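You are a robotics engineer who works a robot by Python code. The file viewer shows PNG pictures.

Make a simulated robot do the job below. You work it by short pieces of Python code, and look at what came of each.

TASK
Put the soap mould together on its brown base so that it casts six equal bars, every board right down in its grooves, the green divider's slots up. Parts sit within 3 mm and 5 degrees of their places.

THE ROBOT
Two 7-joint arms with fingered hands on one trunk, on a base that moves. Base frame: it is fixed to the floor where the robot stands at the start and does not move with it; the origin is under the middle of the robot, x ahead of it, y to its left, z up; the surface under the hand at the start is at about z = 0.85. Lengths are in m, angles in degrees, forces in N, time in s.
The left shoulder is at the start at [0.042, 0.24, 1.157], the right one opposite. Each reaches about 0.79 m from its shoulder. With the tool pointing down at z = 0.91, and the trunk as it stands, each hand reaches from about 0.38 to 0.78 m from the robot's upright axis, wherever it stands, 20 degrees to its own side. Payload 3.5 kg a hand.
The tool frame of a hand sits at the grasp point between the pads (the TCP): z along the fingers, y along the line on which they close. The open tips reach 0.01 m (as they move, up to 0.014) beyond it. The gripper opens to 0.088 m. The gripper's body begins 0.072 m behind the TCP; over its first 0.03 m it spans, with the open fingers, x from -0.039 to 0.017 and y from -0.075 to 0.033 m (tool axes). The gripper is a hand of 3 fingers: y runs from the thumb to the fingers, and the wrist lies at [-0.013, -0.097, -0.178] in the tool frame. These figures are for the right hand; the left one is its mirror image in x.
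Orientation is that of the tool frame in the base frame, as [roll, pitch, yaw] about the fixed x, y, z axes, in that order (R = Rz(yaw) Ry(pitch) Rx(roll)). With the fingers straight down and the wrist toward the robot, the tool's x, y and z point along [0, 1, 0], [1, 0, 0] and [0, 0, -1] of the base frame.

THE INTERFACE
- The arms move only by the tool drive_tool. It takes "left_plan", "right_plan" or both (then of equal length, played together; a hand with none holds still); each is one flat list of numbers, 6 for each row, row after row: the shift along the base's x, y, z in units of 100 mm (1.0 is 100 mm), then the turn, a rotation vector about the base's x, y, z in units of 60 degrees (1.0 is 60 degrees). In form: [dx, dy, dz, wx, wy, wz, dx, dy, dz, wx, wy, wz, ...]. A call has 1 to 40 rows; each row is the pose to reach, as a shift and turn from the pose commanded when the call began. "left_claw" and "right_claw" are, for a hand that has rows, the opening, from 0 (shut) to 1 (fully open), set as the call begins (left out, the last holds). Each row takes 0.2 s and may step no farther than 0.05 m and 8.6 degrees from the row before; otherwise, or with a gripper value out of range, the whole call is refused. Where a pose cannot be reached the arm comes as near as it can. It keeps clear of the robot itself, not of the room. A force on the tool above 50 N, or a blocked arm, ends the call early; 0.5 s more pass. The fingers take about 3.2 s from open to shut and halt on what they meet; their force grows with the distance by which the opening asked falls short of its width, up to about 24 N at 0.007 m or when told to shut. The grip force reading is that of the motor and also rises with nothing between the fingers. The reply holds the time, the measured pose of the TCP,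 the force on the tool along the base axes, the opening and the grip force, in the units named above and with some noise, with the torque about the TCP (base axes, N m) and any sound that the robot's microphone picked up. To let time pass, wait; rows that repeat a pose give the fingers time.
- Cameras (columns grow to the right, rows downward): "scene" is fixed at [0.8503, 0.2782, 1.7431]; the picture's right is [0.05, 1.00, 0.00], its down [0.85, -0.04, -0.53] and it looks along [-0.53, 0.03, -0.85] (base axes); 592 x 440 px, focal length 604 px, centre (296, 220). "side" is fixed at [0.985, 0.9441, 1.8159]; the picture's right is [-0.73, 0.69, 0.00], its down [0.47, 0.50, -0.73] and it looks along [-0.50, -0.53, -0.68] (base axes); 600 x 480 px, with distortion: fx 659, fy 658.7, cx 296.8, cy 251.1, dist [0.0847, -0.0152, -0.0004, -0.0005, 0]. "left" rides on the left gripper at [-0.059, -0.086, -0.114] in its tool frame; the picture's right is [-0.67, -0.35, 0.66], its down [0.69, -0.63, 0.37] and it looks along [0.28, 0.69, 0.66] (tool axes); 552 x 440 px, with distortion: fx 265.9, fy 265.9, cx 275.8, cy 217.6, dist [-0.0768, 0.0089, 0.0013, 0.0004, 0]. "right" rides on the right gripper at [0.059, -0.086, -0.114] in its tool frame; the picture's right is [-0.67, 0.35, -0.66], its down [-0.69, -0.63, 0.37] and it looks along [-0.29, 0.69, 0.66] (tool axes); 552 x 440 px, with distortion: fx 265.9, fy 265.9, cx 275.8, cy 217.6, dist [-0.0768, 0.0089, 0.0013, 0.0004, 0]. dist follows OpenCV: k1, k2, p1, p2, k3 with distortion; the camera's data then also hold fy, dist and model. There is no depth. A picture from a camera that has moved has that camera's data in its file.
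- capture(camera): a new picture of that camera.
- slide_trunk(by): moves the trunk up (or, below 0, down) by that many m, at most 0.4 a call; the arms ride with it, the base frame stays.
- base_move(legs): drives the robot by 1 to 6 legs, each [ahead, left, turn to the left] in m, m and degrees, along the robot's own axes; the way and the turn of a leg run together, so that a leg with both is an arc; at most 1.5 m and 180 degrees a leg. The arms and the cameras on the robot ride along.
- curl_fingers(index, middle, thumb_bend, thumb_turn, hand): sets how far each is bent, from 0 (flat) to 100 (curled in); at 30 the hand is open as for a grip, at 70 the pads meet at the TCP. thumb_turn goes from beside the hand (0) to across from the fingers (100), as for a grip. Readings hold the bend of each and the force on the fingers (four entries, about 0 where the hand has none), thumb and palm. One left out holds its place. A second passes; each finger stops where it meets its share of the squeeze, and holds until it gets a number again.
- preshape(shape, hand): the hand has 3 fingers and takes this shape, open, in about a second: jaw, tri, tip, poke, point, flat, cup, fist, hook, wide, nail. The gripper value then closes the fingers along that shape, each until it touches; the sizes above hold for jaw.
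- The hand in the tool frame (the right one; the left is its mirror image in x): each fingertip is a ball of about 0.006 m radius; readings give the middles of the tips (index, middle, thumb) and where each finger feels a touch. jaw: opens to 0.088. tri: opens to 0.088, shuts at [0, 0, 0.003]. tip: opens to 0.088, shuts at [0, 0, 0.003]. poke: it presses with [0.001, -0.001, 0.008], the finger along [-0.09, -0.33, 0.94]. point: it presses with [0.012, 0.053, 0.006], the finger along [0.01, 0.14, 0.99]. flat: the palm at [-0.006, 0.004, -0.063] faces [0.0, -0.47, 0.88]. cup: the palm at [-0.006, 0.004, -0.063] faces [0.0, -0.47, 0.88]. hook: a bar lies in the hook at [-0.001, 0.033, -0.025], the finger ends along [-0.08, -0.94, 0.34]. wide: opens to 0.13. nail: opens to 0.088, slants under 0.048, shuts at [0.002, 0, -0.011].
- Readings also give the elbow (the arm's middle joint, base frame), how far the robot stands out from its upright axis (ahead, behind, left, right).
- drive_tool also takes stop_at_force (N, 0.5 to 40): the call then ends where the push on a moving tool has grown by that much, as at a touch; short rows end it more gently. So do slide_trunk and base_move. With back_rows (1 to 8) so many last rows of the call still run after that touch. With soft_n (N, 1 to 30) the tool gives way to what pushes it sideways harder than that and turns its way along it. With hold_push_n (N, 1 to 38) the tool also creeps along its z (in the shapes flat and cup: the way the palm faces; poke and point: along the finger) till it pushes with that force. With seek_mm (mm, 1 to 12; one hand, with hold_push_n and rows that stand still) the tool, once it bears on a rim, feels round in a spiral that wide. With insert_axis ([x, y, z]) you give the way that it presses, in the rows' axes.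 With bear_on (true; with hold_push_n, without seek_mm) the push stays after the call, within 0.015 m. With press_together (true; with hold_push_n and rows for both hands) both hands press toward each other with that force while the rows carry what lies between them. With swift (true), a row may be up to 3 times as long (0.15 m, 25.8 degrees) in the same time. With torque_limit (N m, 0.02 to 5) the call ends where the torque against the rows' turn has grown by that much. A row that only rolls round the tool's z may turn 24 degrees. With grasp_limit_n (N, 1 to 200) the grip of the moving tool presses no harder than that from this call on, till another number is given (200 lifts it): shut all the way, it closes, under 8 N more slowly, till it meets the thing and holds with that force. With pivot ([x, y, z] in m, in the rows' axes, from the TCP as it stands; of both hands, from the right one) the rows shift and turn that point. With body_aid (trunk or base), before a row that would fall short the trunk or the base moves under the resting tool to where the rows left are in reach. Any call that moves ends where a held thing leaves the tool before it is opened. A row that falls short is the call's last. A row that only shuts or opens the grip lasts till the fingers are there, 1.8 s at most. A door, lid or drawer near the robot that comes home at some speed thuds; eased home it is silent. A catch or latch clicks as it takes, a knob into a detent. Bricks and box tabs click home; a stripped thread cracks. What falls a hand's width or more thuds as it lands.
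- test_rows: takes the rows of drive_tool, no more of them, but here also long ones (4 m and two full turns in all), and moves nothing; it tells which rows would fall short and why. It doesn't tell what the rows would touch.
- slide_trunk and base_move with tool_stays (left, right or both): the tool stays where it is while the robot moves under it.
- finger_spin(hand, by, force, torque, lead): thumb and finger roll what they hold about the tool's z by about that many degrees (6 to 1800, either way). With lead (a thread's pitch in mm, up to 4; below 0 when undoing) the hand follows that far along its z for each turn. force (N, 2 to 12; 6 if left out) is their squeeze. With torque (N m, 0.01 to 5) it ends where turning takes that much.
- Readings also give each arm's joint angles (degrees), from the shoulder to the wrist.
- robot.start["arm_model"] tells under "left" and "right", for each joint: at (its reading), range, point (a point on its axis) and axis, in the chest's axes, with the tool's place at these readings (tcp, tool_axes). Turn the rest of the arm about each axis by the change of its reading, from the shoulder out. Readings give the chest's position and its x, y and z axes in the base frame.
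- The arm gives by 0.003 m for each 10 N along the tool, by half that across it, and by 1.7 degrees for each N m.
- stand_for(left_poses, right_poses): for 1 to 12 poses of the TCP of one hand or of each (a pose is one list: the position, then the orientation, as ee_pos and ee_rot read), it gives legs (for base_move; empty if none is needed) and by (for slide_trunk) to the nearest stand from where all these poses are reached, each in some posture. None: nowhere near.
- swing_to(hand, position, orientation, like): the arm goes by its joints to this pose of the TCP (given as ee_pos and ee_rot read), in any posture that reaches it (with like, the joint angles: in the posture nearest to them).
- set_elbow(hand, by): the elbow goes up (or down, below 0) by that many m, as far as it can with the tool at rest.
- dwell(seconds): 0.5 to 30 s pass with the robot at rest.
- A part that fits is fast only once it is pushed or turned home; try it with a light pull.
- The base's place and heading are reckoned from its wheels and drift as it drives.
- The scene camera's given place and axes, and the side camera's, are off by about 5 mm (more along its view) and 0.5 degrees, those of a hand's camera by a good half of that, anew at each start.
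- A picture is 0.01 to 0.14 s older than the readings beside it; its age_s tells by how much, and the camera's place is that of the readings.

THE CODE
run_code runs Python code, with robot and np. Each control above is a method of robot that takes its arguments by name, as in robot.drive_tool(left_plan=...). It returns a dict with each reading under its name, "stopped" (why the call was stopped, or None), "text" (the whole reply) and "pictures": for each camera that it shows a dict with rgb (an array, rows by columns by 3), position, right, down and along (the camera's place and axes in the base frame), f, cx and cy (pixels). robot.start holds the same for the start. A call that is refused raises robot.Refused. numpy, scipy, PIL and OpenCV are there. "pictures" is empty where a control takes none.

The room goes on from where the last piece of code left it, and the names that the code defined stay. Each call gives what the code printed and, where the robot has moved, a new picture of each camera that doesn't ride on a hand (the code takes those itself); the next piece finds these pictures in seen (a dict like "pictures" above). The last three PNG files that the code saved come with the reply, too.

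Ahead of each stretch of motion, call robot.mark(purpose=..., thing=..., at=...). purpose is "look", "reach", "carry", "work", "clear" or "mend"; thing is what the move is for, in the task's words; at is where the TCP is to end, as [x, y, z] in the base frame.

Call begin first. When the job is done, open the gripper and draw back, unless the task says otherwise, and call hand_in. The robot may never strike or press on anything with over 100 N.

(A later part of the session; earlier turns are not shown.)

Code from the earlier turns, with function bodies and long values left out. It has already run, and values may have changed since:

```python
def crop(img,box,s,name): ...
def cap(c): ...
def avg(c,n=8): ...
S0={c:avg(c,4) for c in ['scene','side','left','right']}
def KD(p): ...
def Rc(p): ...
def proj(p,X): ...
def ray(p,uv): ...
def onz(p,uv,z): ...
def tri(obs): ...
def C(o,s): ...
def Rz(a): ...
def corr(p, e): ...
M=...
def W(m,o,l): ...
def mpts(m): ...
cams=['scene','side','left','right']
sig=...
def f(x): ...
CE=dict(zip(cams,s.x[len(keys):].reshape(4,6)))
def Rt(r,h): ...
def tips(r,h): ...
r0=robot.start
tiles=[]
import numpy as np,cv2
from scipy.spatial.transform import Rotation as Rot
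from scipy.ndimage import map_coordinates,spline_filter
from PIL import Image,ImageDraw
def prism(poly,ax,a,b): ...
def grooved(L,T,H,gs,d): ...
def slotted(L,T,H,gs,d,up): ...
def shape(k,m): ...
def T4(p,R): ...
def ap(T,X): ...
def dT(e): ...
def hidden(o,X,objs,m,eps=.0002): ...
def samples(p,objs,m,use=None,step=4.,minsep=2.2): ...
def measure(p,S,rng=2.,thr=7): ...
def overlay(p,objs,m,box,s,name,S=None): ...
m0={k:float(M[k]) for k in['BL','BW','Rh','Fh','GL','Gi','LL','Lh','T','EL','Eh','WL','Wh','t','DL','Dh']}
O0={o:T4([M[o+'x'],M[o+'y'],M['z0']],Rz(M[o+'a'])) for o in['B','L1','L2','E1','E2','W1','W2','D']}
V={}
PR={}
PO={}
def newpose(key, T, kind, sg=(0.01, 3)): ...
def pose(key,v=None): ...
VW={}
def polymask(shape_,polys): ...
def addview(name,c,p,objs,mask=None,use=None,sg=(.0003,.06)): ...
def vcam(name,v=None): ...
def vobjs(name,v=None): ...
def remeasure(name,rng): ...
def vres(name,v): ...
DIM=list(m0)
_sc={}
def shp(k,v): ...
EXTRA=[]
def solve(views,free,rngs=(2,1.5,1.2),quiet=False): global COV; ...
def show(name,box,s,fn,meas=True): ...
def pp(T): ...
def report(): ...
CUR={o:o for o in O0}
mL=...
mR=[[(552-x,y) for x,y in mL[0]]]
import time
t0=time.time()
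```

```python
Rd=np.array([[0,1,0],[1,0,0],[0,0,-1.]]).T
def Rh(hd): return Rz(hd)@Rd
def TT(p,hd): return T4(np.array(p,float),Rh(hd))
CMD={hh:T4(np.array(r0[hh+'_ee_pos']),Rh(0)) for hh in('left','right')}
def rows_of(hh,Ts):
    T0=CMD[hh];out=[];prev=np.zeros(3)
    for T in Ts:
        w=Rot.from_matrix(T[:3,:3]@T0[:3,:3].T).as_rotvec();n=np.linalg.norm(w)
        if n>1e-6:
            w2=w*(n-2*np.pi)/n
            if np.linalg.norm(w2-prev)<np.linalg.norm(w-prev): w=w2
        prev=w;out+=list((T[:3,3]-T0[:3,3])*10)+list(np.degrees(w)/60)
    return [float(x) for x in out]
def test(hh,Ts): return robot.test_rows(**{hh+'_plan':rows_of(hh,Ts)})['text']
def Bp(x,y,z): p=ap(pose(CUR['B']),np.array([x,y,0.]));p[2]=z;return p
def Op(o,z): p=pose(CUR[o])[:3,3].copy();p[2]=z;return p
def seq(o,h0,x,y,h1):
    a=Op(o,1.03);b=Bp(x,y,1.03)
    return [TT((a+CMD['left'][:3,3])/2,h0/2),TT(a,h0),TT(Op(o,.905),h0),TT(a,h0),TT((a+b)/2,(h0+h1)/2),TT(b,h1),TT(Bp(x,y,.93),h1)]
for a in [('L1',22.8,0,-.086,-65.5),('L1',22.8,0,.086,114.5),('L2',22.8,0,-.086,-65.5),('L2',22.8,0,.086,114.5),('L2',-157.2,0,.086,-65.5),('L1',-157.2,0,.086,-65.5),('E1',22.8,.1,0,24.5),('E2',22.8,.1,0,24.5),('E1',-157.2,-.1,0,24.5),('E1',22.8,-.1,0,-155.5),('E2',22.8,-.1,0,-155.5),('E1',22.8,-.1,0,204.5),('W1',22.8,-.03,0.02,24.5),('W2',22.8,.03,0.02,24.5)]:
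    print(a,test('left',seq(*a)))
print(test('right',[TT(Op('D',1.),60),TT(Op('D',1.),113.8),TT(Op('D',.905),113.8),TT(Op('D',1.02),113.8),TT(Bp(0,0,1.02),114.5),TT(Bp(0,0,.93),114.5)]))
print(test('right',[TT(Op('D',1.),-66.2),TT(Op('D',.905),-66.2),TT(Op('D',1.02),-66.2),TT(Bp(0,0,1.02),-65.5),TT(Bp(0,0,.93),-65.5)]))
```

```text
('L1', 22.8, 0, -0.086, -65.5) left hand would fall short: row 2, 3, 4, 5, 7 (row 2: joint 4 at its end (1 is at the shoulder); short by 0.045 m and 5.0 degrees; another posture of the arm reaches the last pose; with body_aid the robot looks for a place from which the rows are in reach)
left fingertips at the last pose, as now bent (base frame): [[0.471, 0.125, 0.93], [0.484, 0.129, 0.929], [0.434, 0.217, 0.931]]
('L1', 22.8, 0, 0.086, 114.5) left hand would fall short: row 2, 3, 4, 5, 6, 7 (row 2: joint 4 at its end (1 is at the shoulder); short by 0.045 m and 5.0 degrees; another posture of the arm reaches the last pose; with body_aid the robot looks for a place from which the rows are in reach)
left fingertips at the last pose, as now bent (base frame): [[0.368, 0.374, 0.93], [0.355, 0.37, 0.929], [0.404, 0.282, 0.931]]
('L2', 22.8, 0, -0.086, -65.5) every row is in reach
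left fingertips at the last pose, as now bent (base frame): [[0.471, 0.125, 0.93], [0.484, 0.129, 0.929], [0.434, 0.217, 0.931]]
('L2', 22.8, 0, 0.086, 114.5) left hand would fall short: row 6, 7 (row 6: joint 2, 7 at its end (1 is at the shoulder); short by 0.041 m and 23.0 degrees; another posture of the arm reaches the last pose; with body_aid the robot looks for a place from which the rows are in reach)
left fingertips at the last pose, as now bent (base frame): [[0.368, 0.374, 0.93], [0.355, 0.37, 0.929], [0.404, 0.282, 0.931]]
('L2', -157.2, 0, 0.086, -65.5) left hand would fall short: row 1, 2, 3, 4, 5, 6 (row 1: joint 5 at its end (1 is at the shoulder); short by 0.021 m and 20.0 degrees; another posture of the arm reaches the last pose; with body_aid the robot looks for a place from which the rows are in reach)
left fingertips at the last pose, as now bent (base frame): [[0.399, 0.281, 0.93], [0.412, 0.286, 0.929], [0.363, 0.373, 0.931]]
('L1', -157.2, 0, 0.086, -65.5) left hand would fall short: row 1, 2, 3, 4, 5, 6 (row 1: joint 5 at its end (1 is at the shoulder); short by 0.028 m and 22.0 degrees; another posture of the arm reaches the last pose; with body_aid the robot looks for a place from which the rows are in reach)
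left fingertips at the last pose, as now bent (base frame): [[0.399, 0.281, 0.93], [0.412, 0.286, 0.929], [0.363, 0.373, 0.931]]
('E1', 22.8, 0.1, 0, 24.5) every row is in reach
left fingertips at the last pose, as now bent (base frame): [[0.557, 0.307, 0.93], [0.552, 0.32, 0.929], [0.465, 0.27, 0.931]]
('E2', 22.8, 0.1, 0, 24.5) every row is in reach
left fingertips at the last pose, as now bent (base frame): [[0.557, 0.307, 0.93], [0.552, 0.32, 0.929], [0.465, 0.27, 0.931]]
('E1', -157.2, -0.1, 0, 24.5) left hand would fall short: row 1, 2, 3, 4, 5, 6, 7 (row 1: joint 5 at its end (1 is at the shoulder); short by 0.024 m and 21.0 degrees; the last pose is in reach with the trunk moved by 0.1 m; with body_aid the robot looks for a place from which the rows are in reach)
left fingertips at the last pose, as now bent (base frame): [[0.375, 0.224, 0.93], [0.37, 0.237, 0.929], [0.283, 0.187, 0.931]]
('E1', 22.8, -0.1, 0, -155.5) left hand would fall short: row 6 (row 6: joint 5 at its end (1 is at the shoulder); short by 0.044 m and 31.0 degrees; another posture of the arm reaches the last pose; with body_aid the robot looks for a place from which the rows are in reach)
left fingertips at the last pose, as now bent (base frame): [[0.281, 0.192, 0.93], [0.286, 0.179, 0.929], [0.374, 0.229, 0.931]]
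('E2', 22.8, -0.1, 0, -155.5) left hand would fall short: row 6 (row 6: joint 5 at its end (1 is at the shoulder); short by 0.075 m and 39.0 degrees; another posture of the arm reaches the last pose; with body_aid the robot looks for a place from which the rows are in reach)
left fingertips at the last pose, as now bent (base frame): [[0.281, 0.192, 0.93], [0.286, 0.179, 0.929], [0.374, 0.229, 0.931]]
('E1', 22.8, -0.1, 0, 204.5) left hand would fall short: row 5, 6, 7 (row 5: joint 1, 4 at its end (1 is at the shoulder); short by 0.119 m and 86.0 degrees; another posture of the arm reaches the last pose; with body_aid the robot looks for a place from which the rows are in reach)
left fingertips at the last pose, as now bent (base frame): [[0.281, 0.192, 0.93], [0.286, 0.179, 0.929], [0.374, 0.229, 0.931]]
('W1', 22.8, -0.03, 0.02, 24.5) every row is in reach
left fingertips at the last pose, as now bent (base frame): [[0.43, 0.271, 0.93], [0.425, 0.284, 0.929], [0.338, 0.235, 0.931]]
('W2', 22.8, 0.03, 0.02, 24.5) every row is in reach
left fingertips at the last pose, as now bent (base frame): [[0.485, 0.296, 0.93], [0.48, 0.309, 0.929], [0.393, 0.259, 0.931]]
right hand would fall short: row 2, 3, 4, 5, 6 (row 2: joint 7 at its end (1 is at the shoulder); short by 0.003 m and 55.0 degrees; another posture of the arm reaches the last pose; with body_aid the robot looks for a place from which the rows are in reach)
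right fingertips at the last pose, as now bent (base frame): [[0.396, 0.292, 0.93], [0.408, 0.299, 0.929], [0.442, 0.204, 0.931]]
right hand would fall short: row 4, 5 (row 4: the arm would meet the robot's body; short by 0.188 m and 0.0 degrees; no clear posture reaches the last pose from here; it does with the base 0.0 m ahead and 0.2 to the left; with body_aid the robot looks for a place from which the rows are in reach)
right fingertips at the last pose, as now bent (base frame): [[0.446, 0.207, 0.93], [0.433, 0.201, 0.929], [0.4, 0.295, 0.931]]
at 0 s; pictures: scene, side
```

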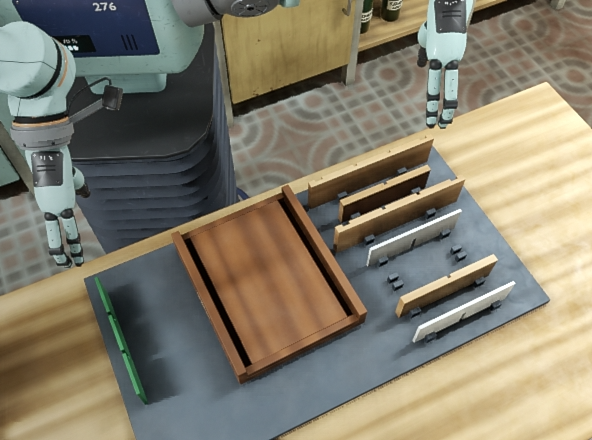

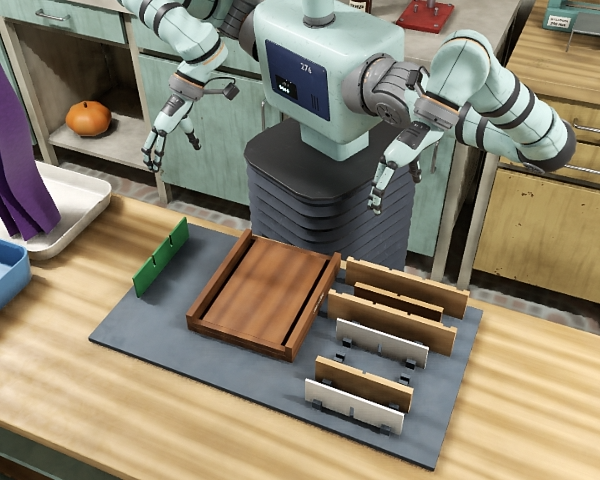

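```python
AM=robot.start['arm_model']
def chestT(r): 
    R=np.array(r['chest axes']).T;u,s,vt=np.linalg.svd(R);return T4(np.array(r['chest position']),u@vt)
CH=chestT(r0)
KM={}
for hh in AM:
    a=AM[hh];ax=np.array(a['axis']);ax/=np.linalg.norm(ax,axis=1)[:,None];R=np.array(a['tool_axes']).T;u,s_,vt=np.linalg.svd(R)
    K=np.array([[[0,-w[2],w[1]],[w[2],0,-w[0]],[-w[1],w[0],0]] for w in ax])
    KM[hh]=dict(at=np.array(a['at']),lo=np.array(a['range'])[:,0],hi=np.array(a['range'])[:,1],pt=np.array(a['point']),ax=ax,K=K,K2=K@K,tcp=np.array(a['tcp']),R=u@vt)
def fk(hh,Q,CH):
    k=KM[hh];Q=np.atleast_2d(Q);n=len(Q);R=np.tile(CH[:3,:3],(n,1,1));t=np.tile(CH[:3,3],(n,1));Ps=[];As=[]
    d=np.radians(Q-k['at'])
    for j in range(7):
        P_=R@k['pt'][j]+t;Ps.append(P_);As.append(R@k['ax'][j])
        Rj=np.eye(3)+np.sin(d[:,j])[:,None,None]*k['K'][j]+(1-np.cos(d[:,j]))[:,None,None]*k['K2'][j]
        R=R@Rj;t=P_-R@k['pt'][j]
    return R@k['tcp']+t,R@k['R'],np.stack(Ps,1),np.stack(As,1)
def jac(p,Ps,As): return np.concatenate([np.cross(As,p[:,None]-Ps),As*.3],2).transpose(0,2,1)
def ik(hh,T,Q,CH,it=60,mg=0):
    k=KM[hh];Q=np.atleast_2d(Q).astype(float).copy()
    for i in range(it):
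        p,R,Ps,As=fk(hh,Q,CH);e=np.c_[T[:3,3]-p,Rot.from_matrix(T[:3,:3]@R.transpose(0,2,1)).as_rotvec()*.3]
        J=jac(p,Ps,As);lam=1e-5+.05*(e**2).sum(1)
        dq=(J.transpose(0,2,1)@np.linalg.solve(J@J.transpose(0,2,1)+lam[:,None,None]*np.eye(6),e[...,None]))[...,0]
        Q=np.clip(Q+np.degrees(dq).clip(-25,25),k['lo']+mg,k['hi']-mg)
    return Q,np.linalg.norm(e,axis=1)
for hh in AM: print(fk(hh,r0[hh+'_joint angles'],CH)[0],r0[hh+'_ee_pos'],fk(hh,r0[hh+'_joint angles'],CH)[2][0])
rng_=np.random.default_rng(0)
from scipy.cluster.hierarchy import fclusterdata
def margin(hh,Q): k=KM[hh];return np.minimum(Q-k['lo'],k['hi']-Q).min(-1)
def sols(hh,T,CH,n=600):
    k=KM[hh];Q,e=ik(hh,T,rng_.uniform(k['lo'],k['hi'],(n,7)),CH);return Q[e<5e-4]
def fam(hh,T,CH):
    Q=sols(hh,T,CH)
    if len(Q)<2: print('  none');return
    c=fclusterdata(Q,40,'distance',method='single')
    for i in set(c):
        q=Q[c==i];j=margin(hh,q).argmax();print('  ',len(q),q[j].round(0),'m',margin(hh,q[j]).round(0),'elb',fk(hh,q[j],CH)[2][0,3].round(2))
def up(dz,dx=0,dy=0,a=0): return T4([dx,dy,dz],Rz(a))@CH
for dz in(0,.15):
  print('DZ',dz)
  for nm,T in [('L1',TT(Op('L1',.92),22.8)),('L1up',TT(Op('L1',1.0),22.8)),('L1rev',TT(Op('L1',.92),-157.2)),('left114',TT(Bp(0,.086,.93),114.5)),('left-65',TT(Bp(0,.086,.93),-65.5)),('right-65',TT(Bp(0,-.086,.93),-65.5)),('near-155',TT(Bp(-.1,0,.93),-155.5)),('near24',TT(Bp(-.1,0,.93),24.5)),('green',TT(Op('D',.905),-66.2))]:
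    print(nm);fam('left',T,up(dz))
```

```text
[[0.3328 0.4641 1.2019]] [0.336, 0.4661, 1.1995] [[0.0482 0.1732 1.1556]
 [0.0425 0.2403 1.1572]
 [0.0345 0.3303 1.1588]
 [0.0362 0.5416 1.1831]
 [0.1033 0.5394 1.2515]
 [0.2354 0.4766 1.3795]
 [0.2687 0.4767 1.3357]]
[[0.4407 0.025  1.0975]] [0.4428, 0.0263, 1.0945] [[ 0.0483 -0.1728  1.1557]
 [ 0.0684 -0.2311  1.183 ]
 [ 0.1436 -0.2507  1.2289]
 [ 0.3277 -0.2689  1.334 ]
 [ 0.3502 -0.1762  1.324 ]
 [ 0.3439  0.0119  1.2753]
 [ 0.377   0.012   1.2313]]
DZ 0
L1
  none
L1up
  none
L1rev
   87 [ 108.  110. -129.  117.  151. -104. -111.] m 13.0 elb [0.09 0.53 1.25]
   67 [  99.    4.  120.  118.  -85. -105.  136.] m 26.0 elb [0.37 0.18 1.15]
   1 [ 125.   31.  147.  117. -132.  -67.  151.] m 0.0 elb [0.34 0.27 1.31]
   126 [-30. 115.   8. 113. -84. 100.   3.] m 31.0 elb [0.1  0.52 1.26]
   59 [  98.    4.  119.  118.   29.  107. -111.] m 26.0 elb [0.37 0.18 1.15]
left114
   9 [  43.  -21.   30.  117.  -13. -160.  125.] m 2.0 elb [0.22 0.12 0.93]
   43 [ 109.   70. -118.  118.  131. -112. -146.] m 26.0 elb [0.28 0.43 1.27]
   32 [ 43. -21.  30. 117.  27. 159. 164.] m 2.0 elb [0.22 0.12 0.93]
   103 [ 110.   70. -119.  118. -122.  111.  -39.] m 26.0 elb [0.28 0.43 1.27]
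left-65
   60 [107.  -1. 125. 118.  51. 142. -37.] m 22.0 elb [0.36 0.15 1.19]
   29 [ -35.  141.    2.  113. -150.  -35. -108.] m 6.0 elb [0.18 0.44 1.33]
   37 [ 107.   -0.  126.  118.  -20. -140. -108.] m 21.0 elb [0.36 0.15 1.19]
   20 [-57. 121.  39. 112. 157. -38. -63.] m 7.0 elb [0.13 0.5  1.27]
   104 [  8.  77.  -1. 116. 124. -79. -19.] m 28.0 elb [0.09 0.53 1.09]
   51 [-44. 125.  22. 112. -29.  34.  89.] m 22.0 elb [0.14 0.49 1.29]
   106 [   8.   77.   -1.  116. -101.   79.  116.] m 28.0 elb [0.09 0.53 1.08]
right-65
   21 [126. -17. 145. 114.  79. 109.   7.] m 2.0 elb [0.3  0.04 1.24]
   10 [ 35.  11.   9. 113. 162. 153.  78.] m 2.0 elb [0.22 0.28 0.91]
   37 [ 127.   61. -146.  114. -163.  -12.  -92.] m 1.0 elb [0.29 0.38 1.33]
   16 [ 124.  -19.  142.  114.  -27. -113. -100.] m 4.0 elb [0.3  0.04 1.22]
   93 [  39.   50.  -21.  113. -133.   94.  134.] m 31.0 elb [0.23 0.44 1.01]
   110 [  34.   23.    0.  113.  106. -132.   19.] m 31.0 elb [0.22 0.34 0.92]
near-155
   35 [128. -22. 146. 115.  28. 117. -73.] m 1.0 elb [0.28 0.02 1.23]
   121 [  50.   60.  -41.  115. -114.  129.   43.] m 29.0 elb [0.25 0.46 1.07]
   65 [  73.   72.  -72.  116.  154. -102.  -69.] m 10.0 elb [0.26 0.47 1.16]
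near24
  none
green
   19 [ 121.   34. -138.   94. -147.  -12.  -90.] m 9.0 elb [0.35 0.26 1.3 ]
   55 [ 45. -13.  10.  93. 148. 133.  82.] m 10.0 elb [0.24 0.15 0.93]
   129 [ 53.  28. -33.  94.  88. -92.  13.] m 50.0 elb [0.3  0.32 0.99]
   109 [  56.   32.  -39.   94. -140.   85.  144.] m 24.0 elb [0.31 0.34 1.01]
DZ 0.15
L1
   19 [154. 121. 143. 127.  -7. -53. 138.] m 4.0 elb [0.04 0.53 1.34]
   13 [158. 120. 138. 127. 144.  54. -69.] m 9.0 elb [0.05 0.53 1.34]
   43 [ 64. -10. 135. 133. 140. 120.  40.] m 11.0 elb [0.29 0.17 1.12]
   52 [-28.  97. -30. 132. 152.  55. -74.] m 12.0 elb [0.03 0.54 1.33]
   137 [-44.  68.   1. 131.  20. -53.  90.] m 13.0 elb [-0.09  0.51  1.25]
   25 [  65.   -9.  136.  133.   41. -120.  -59.] m 11.0 elb [0.29 0.17 1.12]
L1up
   22 [163.  98. 131. 139.  -9. -56. 157.] m 5.0 elb [0.1  0.51 1.44]
   5 [ 90.  18. 145. 144. 111. 123.   7.] m 0.0 elb [0.37 0.26 1.27]
   9 [163.  98. 130. 139. 142.  55. -52.] m 5.0 elb [0.1  0.51 1.44]
   50 [ -50.  145.  -24.  142.  -11.  -67. -166.] m 2.0 elb [0.21 0.44 1.46]
   3 [  89.  129. -144.  144.  162.   47.  -85.] m 0.0 elb [-0.02  0.52  1.4 ]
   14 [-50. 146. -24. 142. 133.  67. -23.] m 1.0 elb [0.21 0.44 1.46]
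   9 [  91.   19.  145.  144.   15. -122.  -90.] m 0.0 elb [0.37 0.27 1.27]
   17 [  93.  130. -147.  144.    9.  -47.  116.] m 0.0 elb [-0.02  0.51  1.39]
   3 [-29. 129. -35. 144.  -7. -57. 169.] m 0.0 elb [0.13 0.49 1.45]
   49 [-63.  77.  24. 142.  30. -54.  95.] m 2.0 elb [-0.08  0.52  1.33]
L1rev
   62 [  77.   -2.  124.  104.  -62. -106.  145.] m 21.0 elb [0.34 0.19 1.18]
   4 [  49.  -10.   87.  104.    0. -163. -172.] m 0.0 elb [0.25 0.19 1.08]
   73 [   6.   79.  -29.  103.  132. -112. -104.] m 32.0 elb [0.08 0.53 1.23]
   109 [   6.   78.  -28.  103. -122.  113.    2.] m 41.0 elb [0.08 0.53 1.23]
   70 [  78.   -1.  125.  104.   51.  105. -102.] m 22.0 elb [0.34 0.19 1.19]
left114
   34 [  22.  -11.   16.  103.    8. -153.  148.] m 11.0 elb [0.15 0.18 1.02]
   80 [  85.   58. -114.  105. -130.  100.  -28.] m 33.0 elb [0.31 0.41 1.31]
   49 [  60.   60.  -80.  105.  113. -130. -137.] m 34.0 elb [0.27 0.45 1.23]
   23 [ 42.  54. -54. 104. 156. 164. -88.] m 0.0 elb [0.23 0.45 1.16]
   16 [  22.  -14.   19.  103.   62.  147. -157.] m 9.0 elb [0.15 0.17 1.03]
left-65
   54 [  91.   79. -137.  105. -156.  -19. -128.] m 8.0 elb [0.24 0.49 1.36]
   20 [ 17.   6.  36. 104. 158. 150.  38.] m 6.0 elb [0.13 0.28 1.01]
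   52 [ 86.  -4. 130. 105.  80. 130. -27.] m 17.0 elb [0.35 0.16 1.22]
   135 [   5.   51.   -4.  104. -123.   83.  101.] m 40.0 elb [0.07 0.47 1.11]
   112 [  4.  47.  -0. 104. 103. -89. -31.] m 40.0 elb [0.07 0.46 1.1 ]
   17 [  85.   -6.  128.  105.   -2. -133. -109.] m 17.0 elb [0.34 0.16 1.21]
right-65
   68 [  95.   56. -129.  101. -139.   -4. -133.] m 18.0 elb [0.33 0.4  1.34]
   19 [102. -21. 143. 100. 100. 101.   6.] m 2.0 elb [0.31 0.06 1.27]
   20 [ 26. -12.  25. 100. 151. 132.  58.] m 11.0 elb [0.17 0.18 1.03]
   17 [ 102.  -21.  142.  100.  -16. -102. -110.] m 2.0 elb [0.31 0.06 1.27]
   118 [  34.   50.  -40.  100. -126.   64.  134.] m 38.0 elb [0.2  0.44 1.13]
   112 [  21.   22.   -8.  100.   82. -100.  -14.] m 44.0 elb [0.16 0.34 1.04]
near-155
   107 [  43.   54.  -55.  102. -120.  111.   38.] m 42.0 elb [0.23 0.44 1.17]
   74 [  45.   55.  -57.  102.  132. -108.  -71.] m 32.0 elb [0.24 0.45 1.17]
near24
   28 [-17. -19.  -9. 134. 125.  88. 167.] m 4.0 elb [-0.04  0.14  1.03]
   163 [-16. -13. -12. 134.  -1. -93.  47.] m 10.0 elb [-0.04  0.17  1.02]
   32 [  97.   38. -140.  135.   54.  -96. -163.] m 7.0 elb [0.36 0.32 1.33]
   21 [  -4.   22.  -28.  134.  125.  114. -163.] m 9.0 elb [0.02 0.34 1.02]
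   32 [  13.   45.  -47.  135.  134.  122. -138.] m 9.0 elb [0.11 0.43 1.08]
green
   32 [  97.   27. -131.   78. -141.   -6. -112.] m 16.0 elb [0.37 0.26 1.31]
   32 [ 36. -18.  17.  77. 161. 102.  83.] m 3.0 elb [0.2  0.13 1.06]
   138 [ 70.  37. -85.  78.  91. -34.  -4.] m 60.0 elb [0.33 0.34 1.21]
   126 [  51.   29.  -53.   78. -131.   59.  142.] m 30.0 elb [0.28 0.33 1.12]
at 0 s; pictures: none, as the robot has not moved
```

```python
def track(hh,q,Ts,CH,gain=.0):
    k=KM[hh];out=[];q=np.array(q,float)
    for T in Ts:
        for it in range(2):
            p,R,Ps,As=fk(hh,q,CH);J=jac(p,Ps,As)[0];n=np.linalg.svd(J)[2][-1]
            g=np.clip(1-(q-k['lo'])/40,0,1)**2-np.clip(1-(k['hi']-q)/40,0,1)**2
            q=q+n*(n@g)*gain
            Q,e=ik(hh,T,q,CH,it=6);q=Q[0]
        out.append(np.r_[q,e[0]])
    return np.array(out)
def lin(a,ha,b,hb):
    n=int(max(2,np.linalg.norm(b-a)/.03,abs(hb-ha)/7));return [TT(a+(b-a)*t,ha+(hb-ha)*t) for t in np.linspace(0,1,n+1)[1:]]
jobs=[('L2',22.8,0,-.086,-65.5),('L1',-157.2,0,.086,-65.5),('E1',22.8,.1,0,24.5),('E2',22.8,-.1,0,-155.5),('D',-66.2,0,0,-65.5),('W1',22.8,-.032,.02,24.5),('W2',22.8,.032,.02,24.5)]
for st in[(.12,0,0),(.2,0,0),(.15,-.1,-.04)]:
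    ch=up(*st);print(st);q=r0['left_joint angles'];p=np.array(r0['left_ee_pos'])+[st[1],st[2],st[0]];hd=0
    for o,h0,x,y,h1 in jobs:
        for nm,tp,th in[('over',Op(o,1.),h0),('grasp',Op(o,.91),h0),('up',Op(o,1.01),h0),('carry',Bp(x,y,1.01),h1),('place',Bp(x,y,.935),h1),('up',Bp(x,y,.99),h1)]:
            tr=track('left',q,lin(p,hd,tp,th),ch,3);q=tr[-1,:7];p=tp;hd=th
            if nm!='up' or tr[:,7].max()>1e-3: print(' ',o,nm,q.round(0),'minmargin',margin('left',tr[:,:7]).min().round(0),'err',tr[:,7].max().round(3),fk('left',q,ch)[2][0,3].round(2))
```

```text
(0.12, 0, 0)
  L2 over [-18.  42.  30. 131.  68. -97.  56.] minmargin 11.0 err 0.0 [-0.04  0.45  1.08]
  L2 grasp [-18.  31.  23. 122.  51. -81.  42.] minmargin 17.0 err 0.0 [-0.05  0.4   1.04]
  L2 carry [  32.   40.  -15.  111.   98. -100.    6.] minmargin 11.0 err 0.0 [0.21 0.41 1.08]
  L2 place [ 25.  33. -16. 104.  88. -94.  -6.] minmargin 36.0 err 0.0 [0.18 0.39 1.04]
  L1 over [  -6.   79.    2.  113.  158. -143.  -77.] minmargin 6.0 err 0.0 [0.05 0.54 1.22]
  L1 grasp [  -3.   64.   -5.  105.  142. -145.  -82.] minmargin 14.0 err 0.0 [0.05 0.51 1.14]
  L1 carry [  7.  71.  -3. 114. 118. -79. -21.] minmargin 7.0 err 0.0 [0.09 0.52 1.17]
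  L1 place [  6.  61.  -8. 108. 109. -76. -29.] minmargin 32.0 err 0.0 [0.08 0.5  1.13]
  E1 over [-37.  54.  29. 139.  62. -79.  65.] minmargin 5.0 err 0.0 [-0.1   0.48  1.16]
  E1 grasp [-33.  45.  15. 129.  45. -68.  56.] minmargin 10.0 err 0.0 [-0.1   0.45  1.11]
  E1 carry [  34.   50.  -24.  113.   63. -114.  101.] minmargin 5.0 err 0.0 [0.21 0.44 1.11]
  E1 place [  30.   47.  -29.  107.   49. -100.   96.] minmargin 34.0 err 0.0 [0.19 0.43 1.09]
  E2 over [  2.  73.   2. 101.  70. -70.  59.] minmargin 31.0 err 0.0 [0.07 0.53 1.19]
  E2 grasp [  4.  63.  -5.  93.  57. -61.  53.] minmargin 47.0 err 0.0 [0.08 0.51 1.13]
  E2 carry [  46.   58.  -42.  113.  151. -127.  -49.] minmargin 13.0 err 0.0 [0.24 0.46 1.16]
  E2 place [  38.   50.  -42.  106.  139. -127.  -56.] minmargin 19.0 err 0.0 [0.22 0.44 1.11]
  D over [ 53.  30. -39.  92.  86. -84.  10.] minmargin 19.0 err 0.0 [0.3  0.33 1.11]
  D grasp [ 46.  25. -40.  83.  78. -73.  -3.] minmargin 48.0 err 0.0 [0.27 0.32 1.07]
  D carry [ 23.  62. -16. 115. 107. -82.  -7.] minmargin 29.0 err 0.0 [0.15 0.49 1.14]
  D place [ 18.  54. -18. 109.  99. -78. -16.] minmargin 32.0 err 0.0 [0.14 0.47 1.1 ]
  W1 over [-19.  65.  20. 122.  66. -78.  64.] minmargin 21.0 err 0.0 [-0.01  0.52  1.16]
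  W1 grasp [-16.  55.   9. 113.  51. -68.  57.] minmargin 26.0 err 0.0 [-0.01  0.49  1.11]
  W1 carry [  22.   53.  -27.  141.   72. -136.  128.] minmargin 3.0 err 0.0 [0.15 0.46 1.1 ]
  W1 place [  16.   51.  -34.  133.   48. -116.  116.] minmargin 7.0 err 0.0 [0.12 0.46 1.08]
  W2 over [ 15.  70.  -4.  89.  71. -71.  52.] minmargin 7.0 err 0.0 [0.12 0.52 1.18]
  W2 grasp [ 15.  61.  -9.  80.  60. -60.  46.] minmargin 59.0 err 0.0 [0.12 0.5  1.13]
  W2 carry [  28.   56.  -26.  129.   68. -121.  114.] minmargin 15.0 err 0.0 [0.17 0.47 1.12]
  W2 place [  22.   52.  -32.  122.   50. -106.  107.] minmargin 18.0 err 0.0 [0.15 0.46 1.09]
(0.2, 0, 0)
  L2 over [-17.  30.  25. 123.  53. -85.  41.] minmargin 12.0 err 0.0 [-0.05  0.4   1.12]
  L2 grasp [-16.  24.  19. 109.  41. -66.  29.] minmargin 27.0 err 0.0 [-0.05  0.37  1.1 ]
  L2 carry [ 25.  34. -17. 104.  88. -92.  -7.] minmargin 19.0 err 0.0 [0.18 0.39 1.12]
  L2 place [ 21.  28. -17.  93.  80. -83. -21.] minmargin 45.0 err 0.0 [0.16 0.36 1.1 ]
  L1 over [  -2.   69.   -8.  106.  141. -138.  -86.] minmargin 22.0 err 0.0 [0.05 0.52 1.24]
  L1 grasp [  -0.   53.  -10.   93.  124. -139.  -94.] minmargin 25.0 err 0.0 [0.05 0.48 1.17]
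  L1 carry [  5.  55.  -3. 107. 107. -84. -28.] minmargin 21.0 err 0.0 [0.08 0.49 1.18]
  L1 place [  5.  46.  -6.  97. 100. -81. -39.] minmargin 41.0 err 0.0 [0.07 0.45 1.14]
  E1 over [-28.  31.  23. 130.  51. -79.  44.] minmargin 14.0 err 0.0 [-0.1   0.4   1.14]
  E1 grasp [-26.  24.  16. 116.  38. -62.  33.] minmargin 20.0 err 0.0 [-0.1   0.37  1.12]
  E1 carry [  21.   19.   -4.  106.   32. -105.   69.] minmargin 13.0 err 0.0 [0.16 0.33 1.09]
  E1 place [ 18.  21. -10.  95.  24. -87.  69.] minmargin 43.0 err 0.0 [0.14 0.34 1.08]
  E2 over [  6.  44.  14.  94.  55. -78.  40.] minmargin 39.0 err 0.0 [0.08 0.45 1.14]
  E2 grasp [  7.  38.  10.  80.  45. -61.  30.] minmargin 56.0 err 0.0 [0.08 0.43 1.12]
  E2 carry [  35.   48.  -39.  106.  139. -132.  -54.] minmargin 25.0 err 0.0 [0.21 0.43 1.18]
  E2 place [  29.   39.  -36.   95.  126. -132.  -64.] minmargin 31.0 err 0.0 [0.19 0.4  1.14]
  D over [ 42.  17. -27.  84.  74. -86.  -5.] minmargin 31.0 err 0.0 [0.25 0.29 1.13]
  D grasp [ 38.  12. -28.  69.  68. -71. -21.] minmargin 35.0 err 0.0 [0.24 0.27 1.11]
  D carry [ 15.  43.  -9. 108.  97. -91. -15.] minmargin 36.0 err 0.0 [0.13 0.44 1.14]
  D place [ 13.  35.  -9.  98.  89. -85. -28.] minmargin 41.0 err 0.0 [0.11 0.41 1.11]
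  W1 over [ -9.  34.  23. 115.  54. -85.  41.] minmargin 28.0 err 0.0 [-0.01  0.42  1.12]
  W1 grasp [ -9.  28.  18. 101.  42. -66.  30.] minmargin 36.0 err 0.0 [-0.01  0.39  1.1 ]
  W1 carry [   1.   10.   -8.  131.   25. -113.   70.] minmargin 12.0 err 0.0 [0.04 0.29 1.06]
  W1 place [ -3.  16. -14. 120.  16. -94.  72.] minmargin 18.0 err 0.0 [0.02 0.32 1.06]
  W2 over [ 16.  43.  14.  81.  53. -76.  33.] minmargin 17.0 err 0.0 [0.13 0.45 1.15]
  W2 grasp [ 17.  38.  10.  66.  46. -58.  23.] minmargin 61.0 err 0.0 [0.14 0.42 1.13]
  W2 carry [  10.   17.   -5.  121.   32. -111.   72.] minmargin 23.0 err 0.0 [0.1  0.33 1.07]
  W2 place [  7.  21. -12. 110.  22. -92.  72.] minmargin 28.0 err 0.0 [0.08 0.34 1.07]
(0.15, -0.1, -0.04)
  L2 over [ -3.  55.  14. 107.  63. -81.  54.] minmargin 24.0 err 0.0 [-0.06  0.45  1.14]
  L2 grasp [ -2.  47.   8.  97.  50. -67.  45.] minmargin 41.0 err 0.0 [-0.06  0.42  1.1 ]
  L2 carry [ 44.  40. -21.  80. 101. -90. -16.] minmargin 35.0 err 0.0 [0.16 0.36 1.14]
  L2 place [ 41.  34. -21.  71.  94. -83. -28.] minmargin 57.0 err 0.0 [0.15 0.33 1.11]
  L1 over [  25.   74.  -24.   85.  157. -149.  -85.] minmargin 7.0 err 0.0 [0.04 0.48 1.23]
  L1 grasp [  22.   59.  -20.   74.  138. -147.  -94.] minmargin 16.0 err 0.0 [0.05 0.45 1.16]
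  L1 carry [ 30.  67. -22.  85. 123. -80. -36.] minmargin 7.0 err 0.0 [0.07 0.46 1.2 ]
  L1 place [ 28.  58. -24.  77. 118. -77. -45.] minmargin 44.0 err 0.0 [0.07 0.44 1.16]
  E1 over [-20.  82.   5. 117.  57. -58.  75.] minmargin 27.0 err 0.0 [-0.08  0.5   1.27]
  E1 grasp [-11.  69.  -9. 107.  44. -53.  71.] minmargin 32.0 err 0.0 [-0.08  0.48  1.2 ]
  E1 carry [ 47.  49. -33.  84.  56. -89.  83.] minmargin 28.0 err 0.0 [0.16 0.38 1.17]
  E1 place [ 44.  44. -37.  75.  47. -76.  80.] minmargin 64.0 err 0.0 [0.15 0.37 1.15]
  E2 over [ 33.  68. -24.  68.  73. -59.  42.] minmargin 62.0 err 0.0 [0.08 0.46 1.21]
  E2 grasp [ 33.  58. -27.  54.  66. -46.  33.] minmargin 52.0 err 0.0 [0.09 0.43 1.17]
  E2 carry [  54.   51.  -45.   83.  153. -138.  -62.] minmargin 11.0 err 0.0 [0.18 0.38 1.2 ]
  E2 place [  47.   43.  -41.   75.  139. -137.  -71.] minmargin 18.0 err 0.0 [0.16 0.36 1.15]
  D over [ 63.  26. -38.  58.  95. -75. -19.] minmargin 18.0 err 0.0 [0.23 0.26 1.18]
  D grasp [ 61.  17. -37.  40.  93. -65. -37.] minmargin 38.0 err 0.0 [0.22 0.22 1.15]
  D carry [ 38.  56. -25.  85. 113. -82. -25.] minmargin 51.0 err 0.0 [0.12 0.42 1.17]
  D place [ 35.  49. -25.  77. 107. -77. -35.] minmargin 55.0 err 0.0 [0.11 0.4  1.14]
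  W1 over [  7.  74.  -7.  96.  66. -63.  58.] minmargin 46.0 err 0.0 [-0.01  0.49  1.22]
  W1 grasp [  9.  63. -13.  86.  55. -54.  53.] minmargin 52.0 err 0.0 [-0.01  0.46  1.16]
  W1 carry [  29.   53.  -28.  117.   59. -109.  104.] minmargin 27.0 err 0.0 [0.08 0.42 1.14]
  W1 place [ 25.  49. -33. 109.  45. -95.  99.] minmargin 30.0 err 0.0 [0.07 0.41 1.12]
  W2 over [ 45.  59. -21.  46.  72. -59.  26.] minmargin 32.0 err 0.0 [0.13 0.43 1.21]
  W2 grasp [ 53.  47. -21.  16.  73. -41.   0.] minmargin 14.0 err 0.0 [0.18 0.37 1.19]
  W2 carry [ 37.  54. -31. 103.  58. -98.  94.] minmargin 41.0 err 0.0 [0.11 0.42 1.16]
  W2 place [ 33.  50. -35.  95.  46. -85.  91.] minmargin 44.0 err 0.0 [0.1  0.4  1.13]
at 0 s; pictures: none, as the robot has not moved
```

```python
robot.mark(purpose='reach',thing='long side board',at=[float(x) for x in Op('L2',.92)])
r=robot.slide_trunk(by=.19,tool_stays='left');print(r['text'])
```

```text
time: 3.4
left_ee_pos: [0.3336, 0.4655, 1.1995]
left_ee_rot: [-179.9, 0.0, 90.0]
left_ft_force: [-0.4, -0.2, 1.0]
left_ft_torque: [0.01, 0.01, 0.02]
left_grip_width: 0.0876
left_gripper_force: 0.0
left_shape: jaw
left_bend: [30.0, 30.0, 30.0, 97.0]
left_finger forces: [0.1, 0.0, 0.0, 0.1, 0.0, 0.0]
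left_fingertips: [[-0.0047, 0.049, 0.0015], [0.009, 0.0501, 0.0029], [0.0006, -0.0508, 0.0005]]
left_joint angles: [-14.7, 67.3, 34.5, 123.1, 100.6, -98.0, 45.2]
left_elbow: [-0.0181, 0.5225, 1.2514]
right_ee_pos: [0.4438, 0.0263, 1.2841]
right_ee_rot: [-179.8, 0.1, 89.9]
right_ft_force: [0.5, -0.3, -0.1]
right_ft_torque: [0.03, 0.04, 0.0]
right_grip_width: 0.0878
right_gripper_force: 0.1
right_shape: jaw
right_bend: [30.0, 30.0, 30.0, 97.0]
right_finger forces: [0.1, 0.0, 0.0, 0.1, 0.0, 0.0]
right_fingertips: [[0.0046, 0.049, 0.0015], [-0.0099, 0.0497, 0.0033], [-0.0002, -0.05, 0.0015]]
right_joint angles: [123.2, 36.2, -98.8, 103.8, -118.8, 79.7, -106.7]
right_elbow: [0.2775, -0.2531, 1.5529]
trunk travel left (down, up): [-0.426, 0.028]
robot x, y, heading: [-0.0007, 0.0001, -0.1]
stands out: [0.507, 0.23, 0.594, 0.312]
chest position: [-0.0267, 0.0016, 1.353]
chest axes: [[1.0, 0.0, -0.0041], [0.0, 1.0, -0.0018], [0.0041, 0.0018, 1.0]]
at 3 s; pictures: scene, side
```

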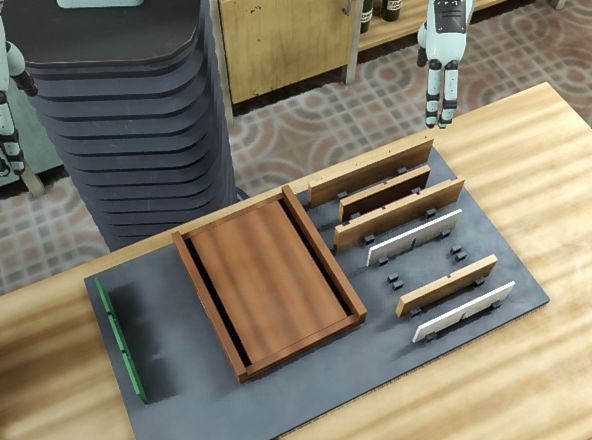

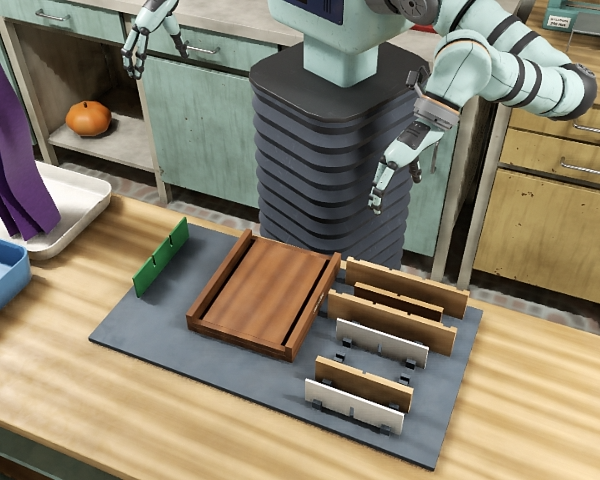

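```python
LAST=r;CH=chestT(r)
def tool(r=None,hh='left'):
    r=r or LAST;return T4(np.array(r[hh+'_ee_pos']),Rt(r,hh))
CMD['left']=TT(r['left_ee_pos'],0)
def route(jobs,hd=0,p=None):
    Ts=[];p=CMD['left'][:3,3] if p is None else p
    for o,h0,x,y,h1 in jobs:
        a=Op(o,.98);b=Bp(x,y,1.0)
        Ts+=[TT((p+a)/2,(hd+h0)/2),TT(a,h0),TT(Op(o,.905),h0),TT(Op(o,1.01),h0),TT((Op(o,1.01)+b)/2,(h0+h1)/2),TT(b,h1),TT(Bp(x,y,.93),h1),TT(b,h1)];p=b;hd=h1
    return Ts
print(test('left',route(jobs[:2])))
print(test('left',route(jobs[2:4])))
print(test('left',route(jobs[3:6])))
print(test('left',route(jobs[5:])))
p=cap('left');print(p['position'],np.linalg.inv(tool())@T4(p['position'],Rc(p)))
print(np.linalg.inv(tool(r0))@T4(S0['left']['position'],Rc(S0['left'])))
addview('l1','left',avg('left',3),CUR,mL);addview('r1','right',avg('right',3),CUR,mR)
solve(list(VW),list(V),(3,2,1.2));report()
for o in CUR: print(o,pp(pose(o)))
def vpert():
    for n in VW:
        if n+'.0' in V: print(n,np.array([V[f'{n}.{i}']*(1000 if i<3 else 1) for i in range(6)]).round(2))
vpert()
```

```text
every row is in reach
left fingertips at the last pose, as now bent (base frame): [[0.402, 0.282, 1.0], [0.415, 0.287, 0.999], [0.365, 0.374, 1.001]]
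every row is in reach
left fingertips at the last pose, as now bent (base frame): [[0.284, 0.193, 1.0], [0.289, 0.18, 0.999], [0.376, 0.229, 1.001]]
every row is in reach
left fingertips at the last pose, as now bent (base frame): [[0.431, 0.271, 1.0], [0.426, 0.284, 0.999], [0.339, 0.234, 1.001]]
every row is in reach
left fingertips at the last pose, as now bent (base frame): [[0.489, 0.297, 1.0], [0.484, 0.31, 0.999], [0.397, 0.261, 1.001]]
[0.2496 0.407  1.3133] [[-0.6705  0.6857  0.2832 -0.0585]
 [-0.3494 -0.6286  0.6949 -0.0842]
 [ 0.6545  0.367   0.661  -0.1137]
 [ 0.      0.      0.      1.    ]]
[[-0.6709  0.6856  0.2828 -0.0588]
 [-0.3498 -0.6288  0.6945 -0.0859]
 [ 0.6539  0.367   0.6616 -0.1143]
 [ 0.      0.      0.      1.    ]]
{'sc0': (860, 0.07), 'sd0': (590, 0.07), 'l0': (775, 0.08), 'r0': (354, 0.1), 'l1': (773, 0.08), 'r1': (194, 0.09)}
{'BL': '260.5~0.6', 'BW': '211.6~0.5', 'Rh': '43.0~0.2', 'Fh': '27.0~0.2', 'GL': '239.1~0.6', 'Gi': '79.1~0.2', 'LL': '237.0~0.6', 'Lh': '67.3~0.2', 'T': '11.7~0.1', 'EL': '167.7~0.4', 'Eh': '55.3~0.2', 'WL': '168.1~0.4', 'Wh': '55.2~0.2', 't': '4.8~0.1', 'DL': '197.9~0.5', 'Dh': '55.2~0.3', 'Ri': '92.7~0.2', 'Sh': '27.3~0.2', 'Ly1': '32.5~0.1', 'Lw1': '6.2~0.1', 'Ly2': '100.7~0.3', 'Lw2': '13.1~0.2', 'Gd': '5.0~0.1', 'Sw': '6.3~0.1', 'Wd': '28.6~0.4', 'Dd': '28.8~0.3', 'z0': '864.0~2.5'}
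scene [-1.99 -4.48  0.31 -0.21  0.07  0.07] 0.45 [2.15 2.28 2.5  0.05 0.1  0.13]
side [-1.1  -4.64 -0.66  0.03 -0.32  0.35] 0.12 [2.76 2.41 3.1  0.06 0.12 0.11]
left [-2.56  2.72  4.82  0.02 -0.25 -0.24] 0.21 [1.98 1.8  2.22 0.11 0.08 0.11]
right [ 1.29  2.47  7.5  -0.08 -0.15  0.01] 0.35 [1.96 1.9  2.35 0.13 0.12 0.12]
B [421.6 250.8 864. ] [ 0.    0.   24.46]
L1 [233.2 437.4 864. ] [ 0.    0.   22.79]
L2 [321.4 474.4 864. ] [ 0.    0.   22.79]
E1 [277.3 455.9 864. ] [ 0.    0.   22.81]
E2 [453.7 530.2 864. ] [ 0.    0.   22.81]
W1 [365.5 493.  864. ] [ 0.    0.   22.79]
W2 [497.8 548.9 864. ] [ 0.    0.   22.83]
D [515.2  33.7 864. ] [  0.     0.   113.76]
l0 [-0.05 -0.02  0.   -0.01 -0.   -0.  ]
r0 [ 0.11  0.04  0.04 -0.02  0.03  0.  ]
l1 [ 0.03  0.05  0.01  0.01 -0.01 -0.  ]
r1 [-0.1  -0.02 -0.02  0.01 -0.04 -0.  ]
at 3 s; pictures: scene, side
```

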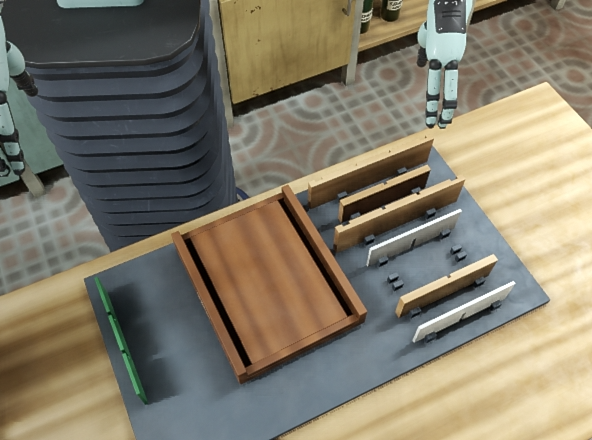

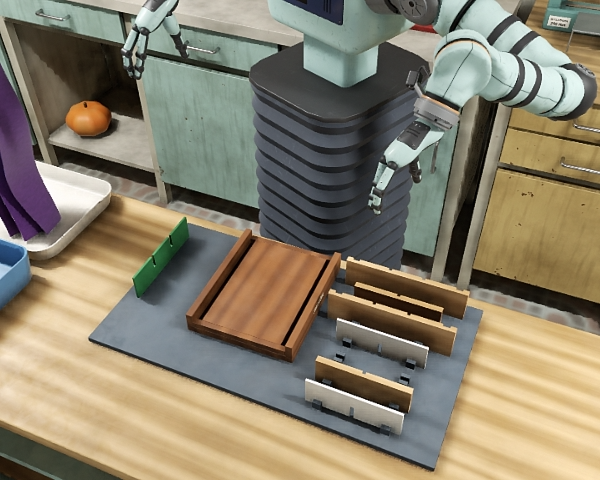

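```python
TC=np.linalg.inv(tool(r0))@T4(S0['left']['position'],Rc(S0['left']))
def ctool(p=None):
    p=p or cap('left');return T4(p['position'],Rc(p))@np.linalg.inv(TC)
CMD['left']=TT(ctool()[:3,3],0)
def brief(r):
    print('t',r['time'],'stop',r['stopped'],'pos',r['left_ee_pos'],'rot',r['left_ee_rot'],'F',r['left_ft_force'],'Tq',r['left_ft_torque'],'w',r['left_grip_width'],'gf',r['left_gripper_force'])
    print('   ff',r['left_finger forces'],'tips',r['left_fingertips'],'q',r['left_joint angles'])
    std=('time','left_ee','left_ft_force:','left_ft_torque:','left_grip','left_shape','left_bend','left_finger forces','left_fingertips','left_joint','left_elbow','right_','trunk travel','robot x','stands','chest')
    for l in r['text'].splitlines():
        if not l.startswith(std): print('   >',l)
def drive(Ts,claw=None,**kw):
    global LAST
    if claw is not None: kw['left_claw']=float(claw)
    r=robot.drive_tool(left_plan=rows_of('left',Ts),**kw);LAST=r;brief(r)
    if r['stopped'] is None: CMD['left']=Ts[-1].copy()
    else: CMD['left']=tool(r);print('STOPPED')
    return r
def blend(A,B,t):
    w=Rot.from_matrix(B[:3,:3]@A[:3,:3].T).as_rotvec();return T4(A[:3,3]+t*(B[:3,3]-A[:3,3]),Rot.from_rotvec(w*t).as_matrix()@A[:3,:3])
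def path(Ws,v=.035,w=7.5,rnd=2,start=None):
    # rounded, eased path through waypoints
    Ws=[CMD['left'] if start is None else start]+list(Ws)
    for k in range(rnd):
        if len(Ws)>2:
            N=[Ws[0]]
            for i in range(1,len(Ws)-1): N+=[blend(Ws[i],Ws[i-1],.25),blend(Ws[i],Ws[i+1],.25)]
            Ws=N+[Ws[-1]]
    c=[max(np.linalg.norm(b[:3,3]-a[:3,3])/v,np.degrees(Rot.from_matrix(b[:3,:3]@a[:3,:3].T).magnitude())/w,1e-6) for a,b in zip(Ws,Ws[1:])]
    s=np.r_[0,np.cumsum(c)];n=int(np.ceil(s[-1]+2))
    sp=np.minimum(1,np.minimum(np.arange(n)+1,n-np.arange(n))/3);u=np.cumsum(sp)/sp.sum()*s[-1];out=[]
    for x in u:
        i=min(np.searchsorted(s,x)-1,len(c)-1);out.append(blend(Ws[i],Ws[i+1],(x-s[i])/c[i]))
    return out
robot.mark(purpose='reach',thing='long side board',at=[float(x) for x in Op('L2',.917)])
r=drive(path([TT(Op('L2',.96),22.8)],v=.03),claw=.34)
print(pp(ctool()),pp(CMD['left']),robot.capture(camera='left').keys())
pl=avg('left',3);addview('l2','left',pl,CUR);show('l2',(0,0,552,440),2,'a.png')
```

```text
t 6.5 stop None pos [0.3189, 0.4736, 0.9615] rot [-180.0, -0.1, 112.8] F [0.0, 0.8, -0.2] Tq [0.01, -0.05, -0.01] w 0.0288 gf 0.0
   ff [0.1, 0.0, 0.1, 0.1, 0.0, 0.1] tips [[-0.0055, 0.0205, 0.0042], [0.0094, 0.0216, 0.0029], [-0.0003, -0.0216, 0.0021]] q [-18.6, 34.4, 14.3, 114.0, 46.3, -76.7, 43.5]
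   > left joints allow a turn about the tool's z of: [270.0, -170.0]
[320.3 474.  962.1] [179.99  -0.25 112.85] [321.4 474.4 960. ] [180.    0.  112.8] dict_keys(['stopped', 'text', 'taken', 'pictures'])
at 7 s; pictures: scene, side, a.png
```

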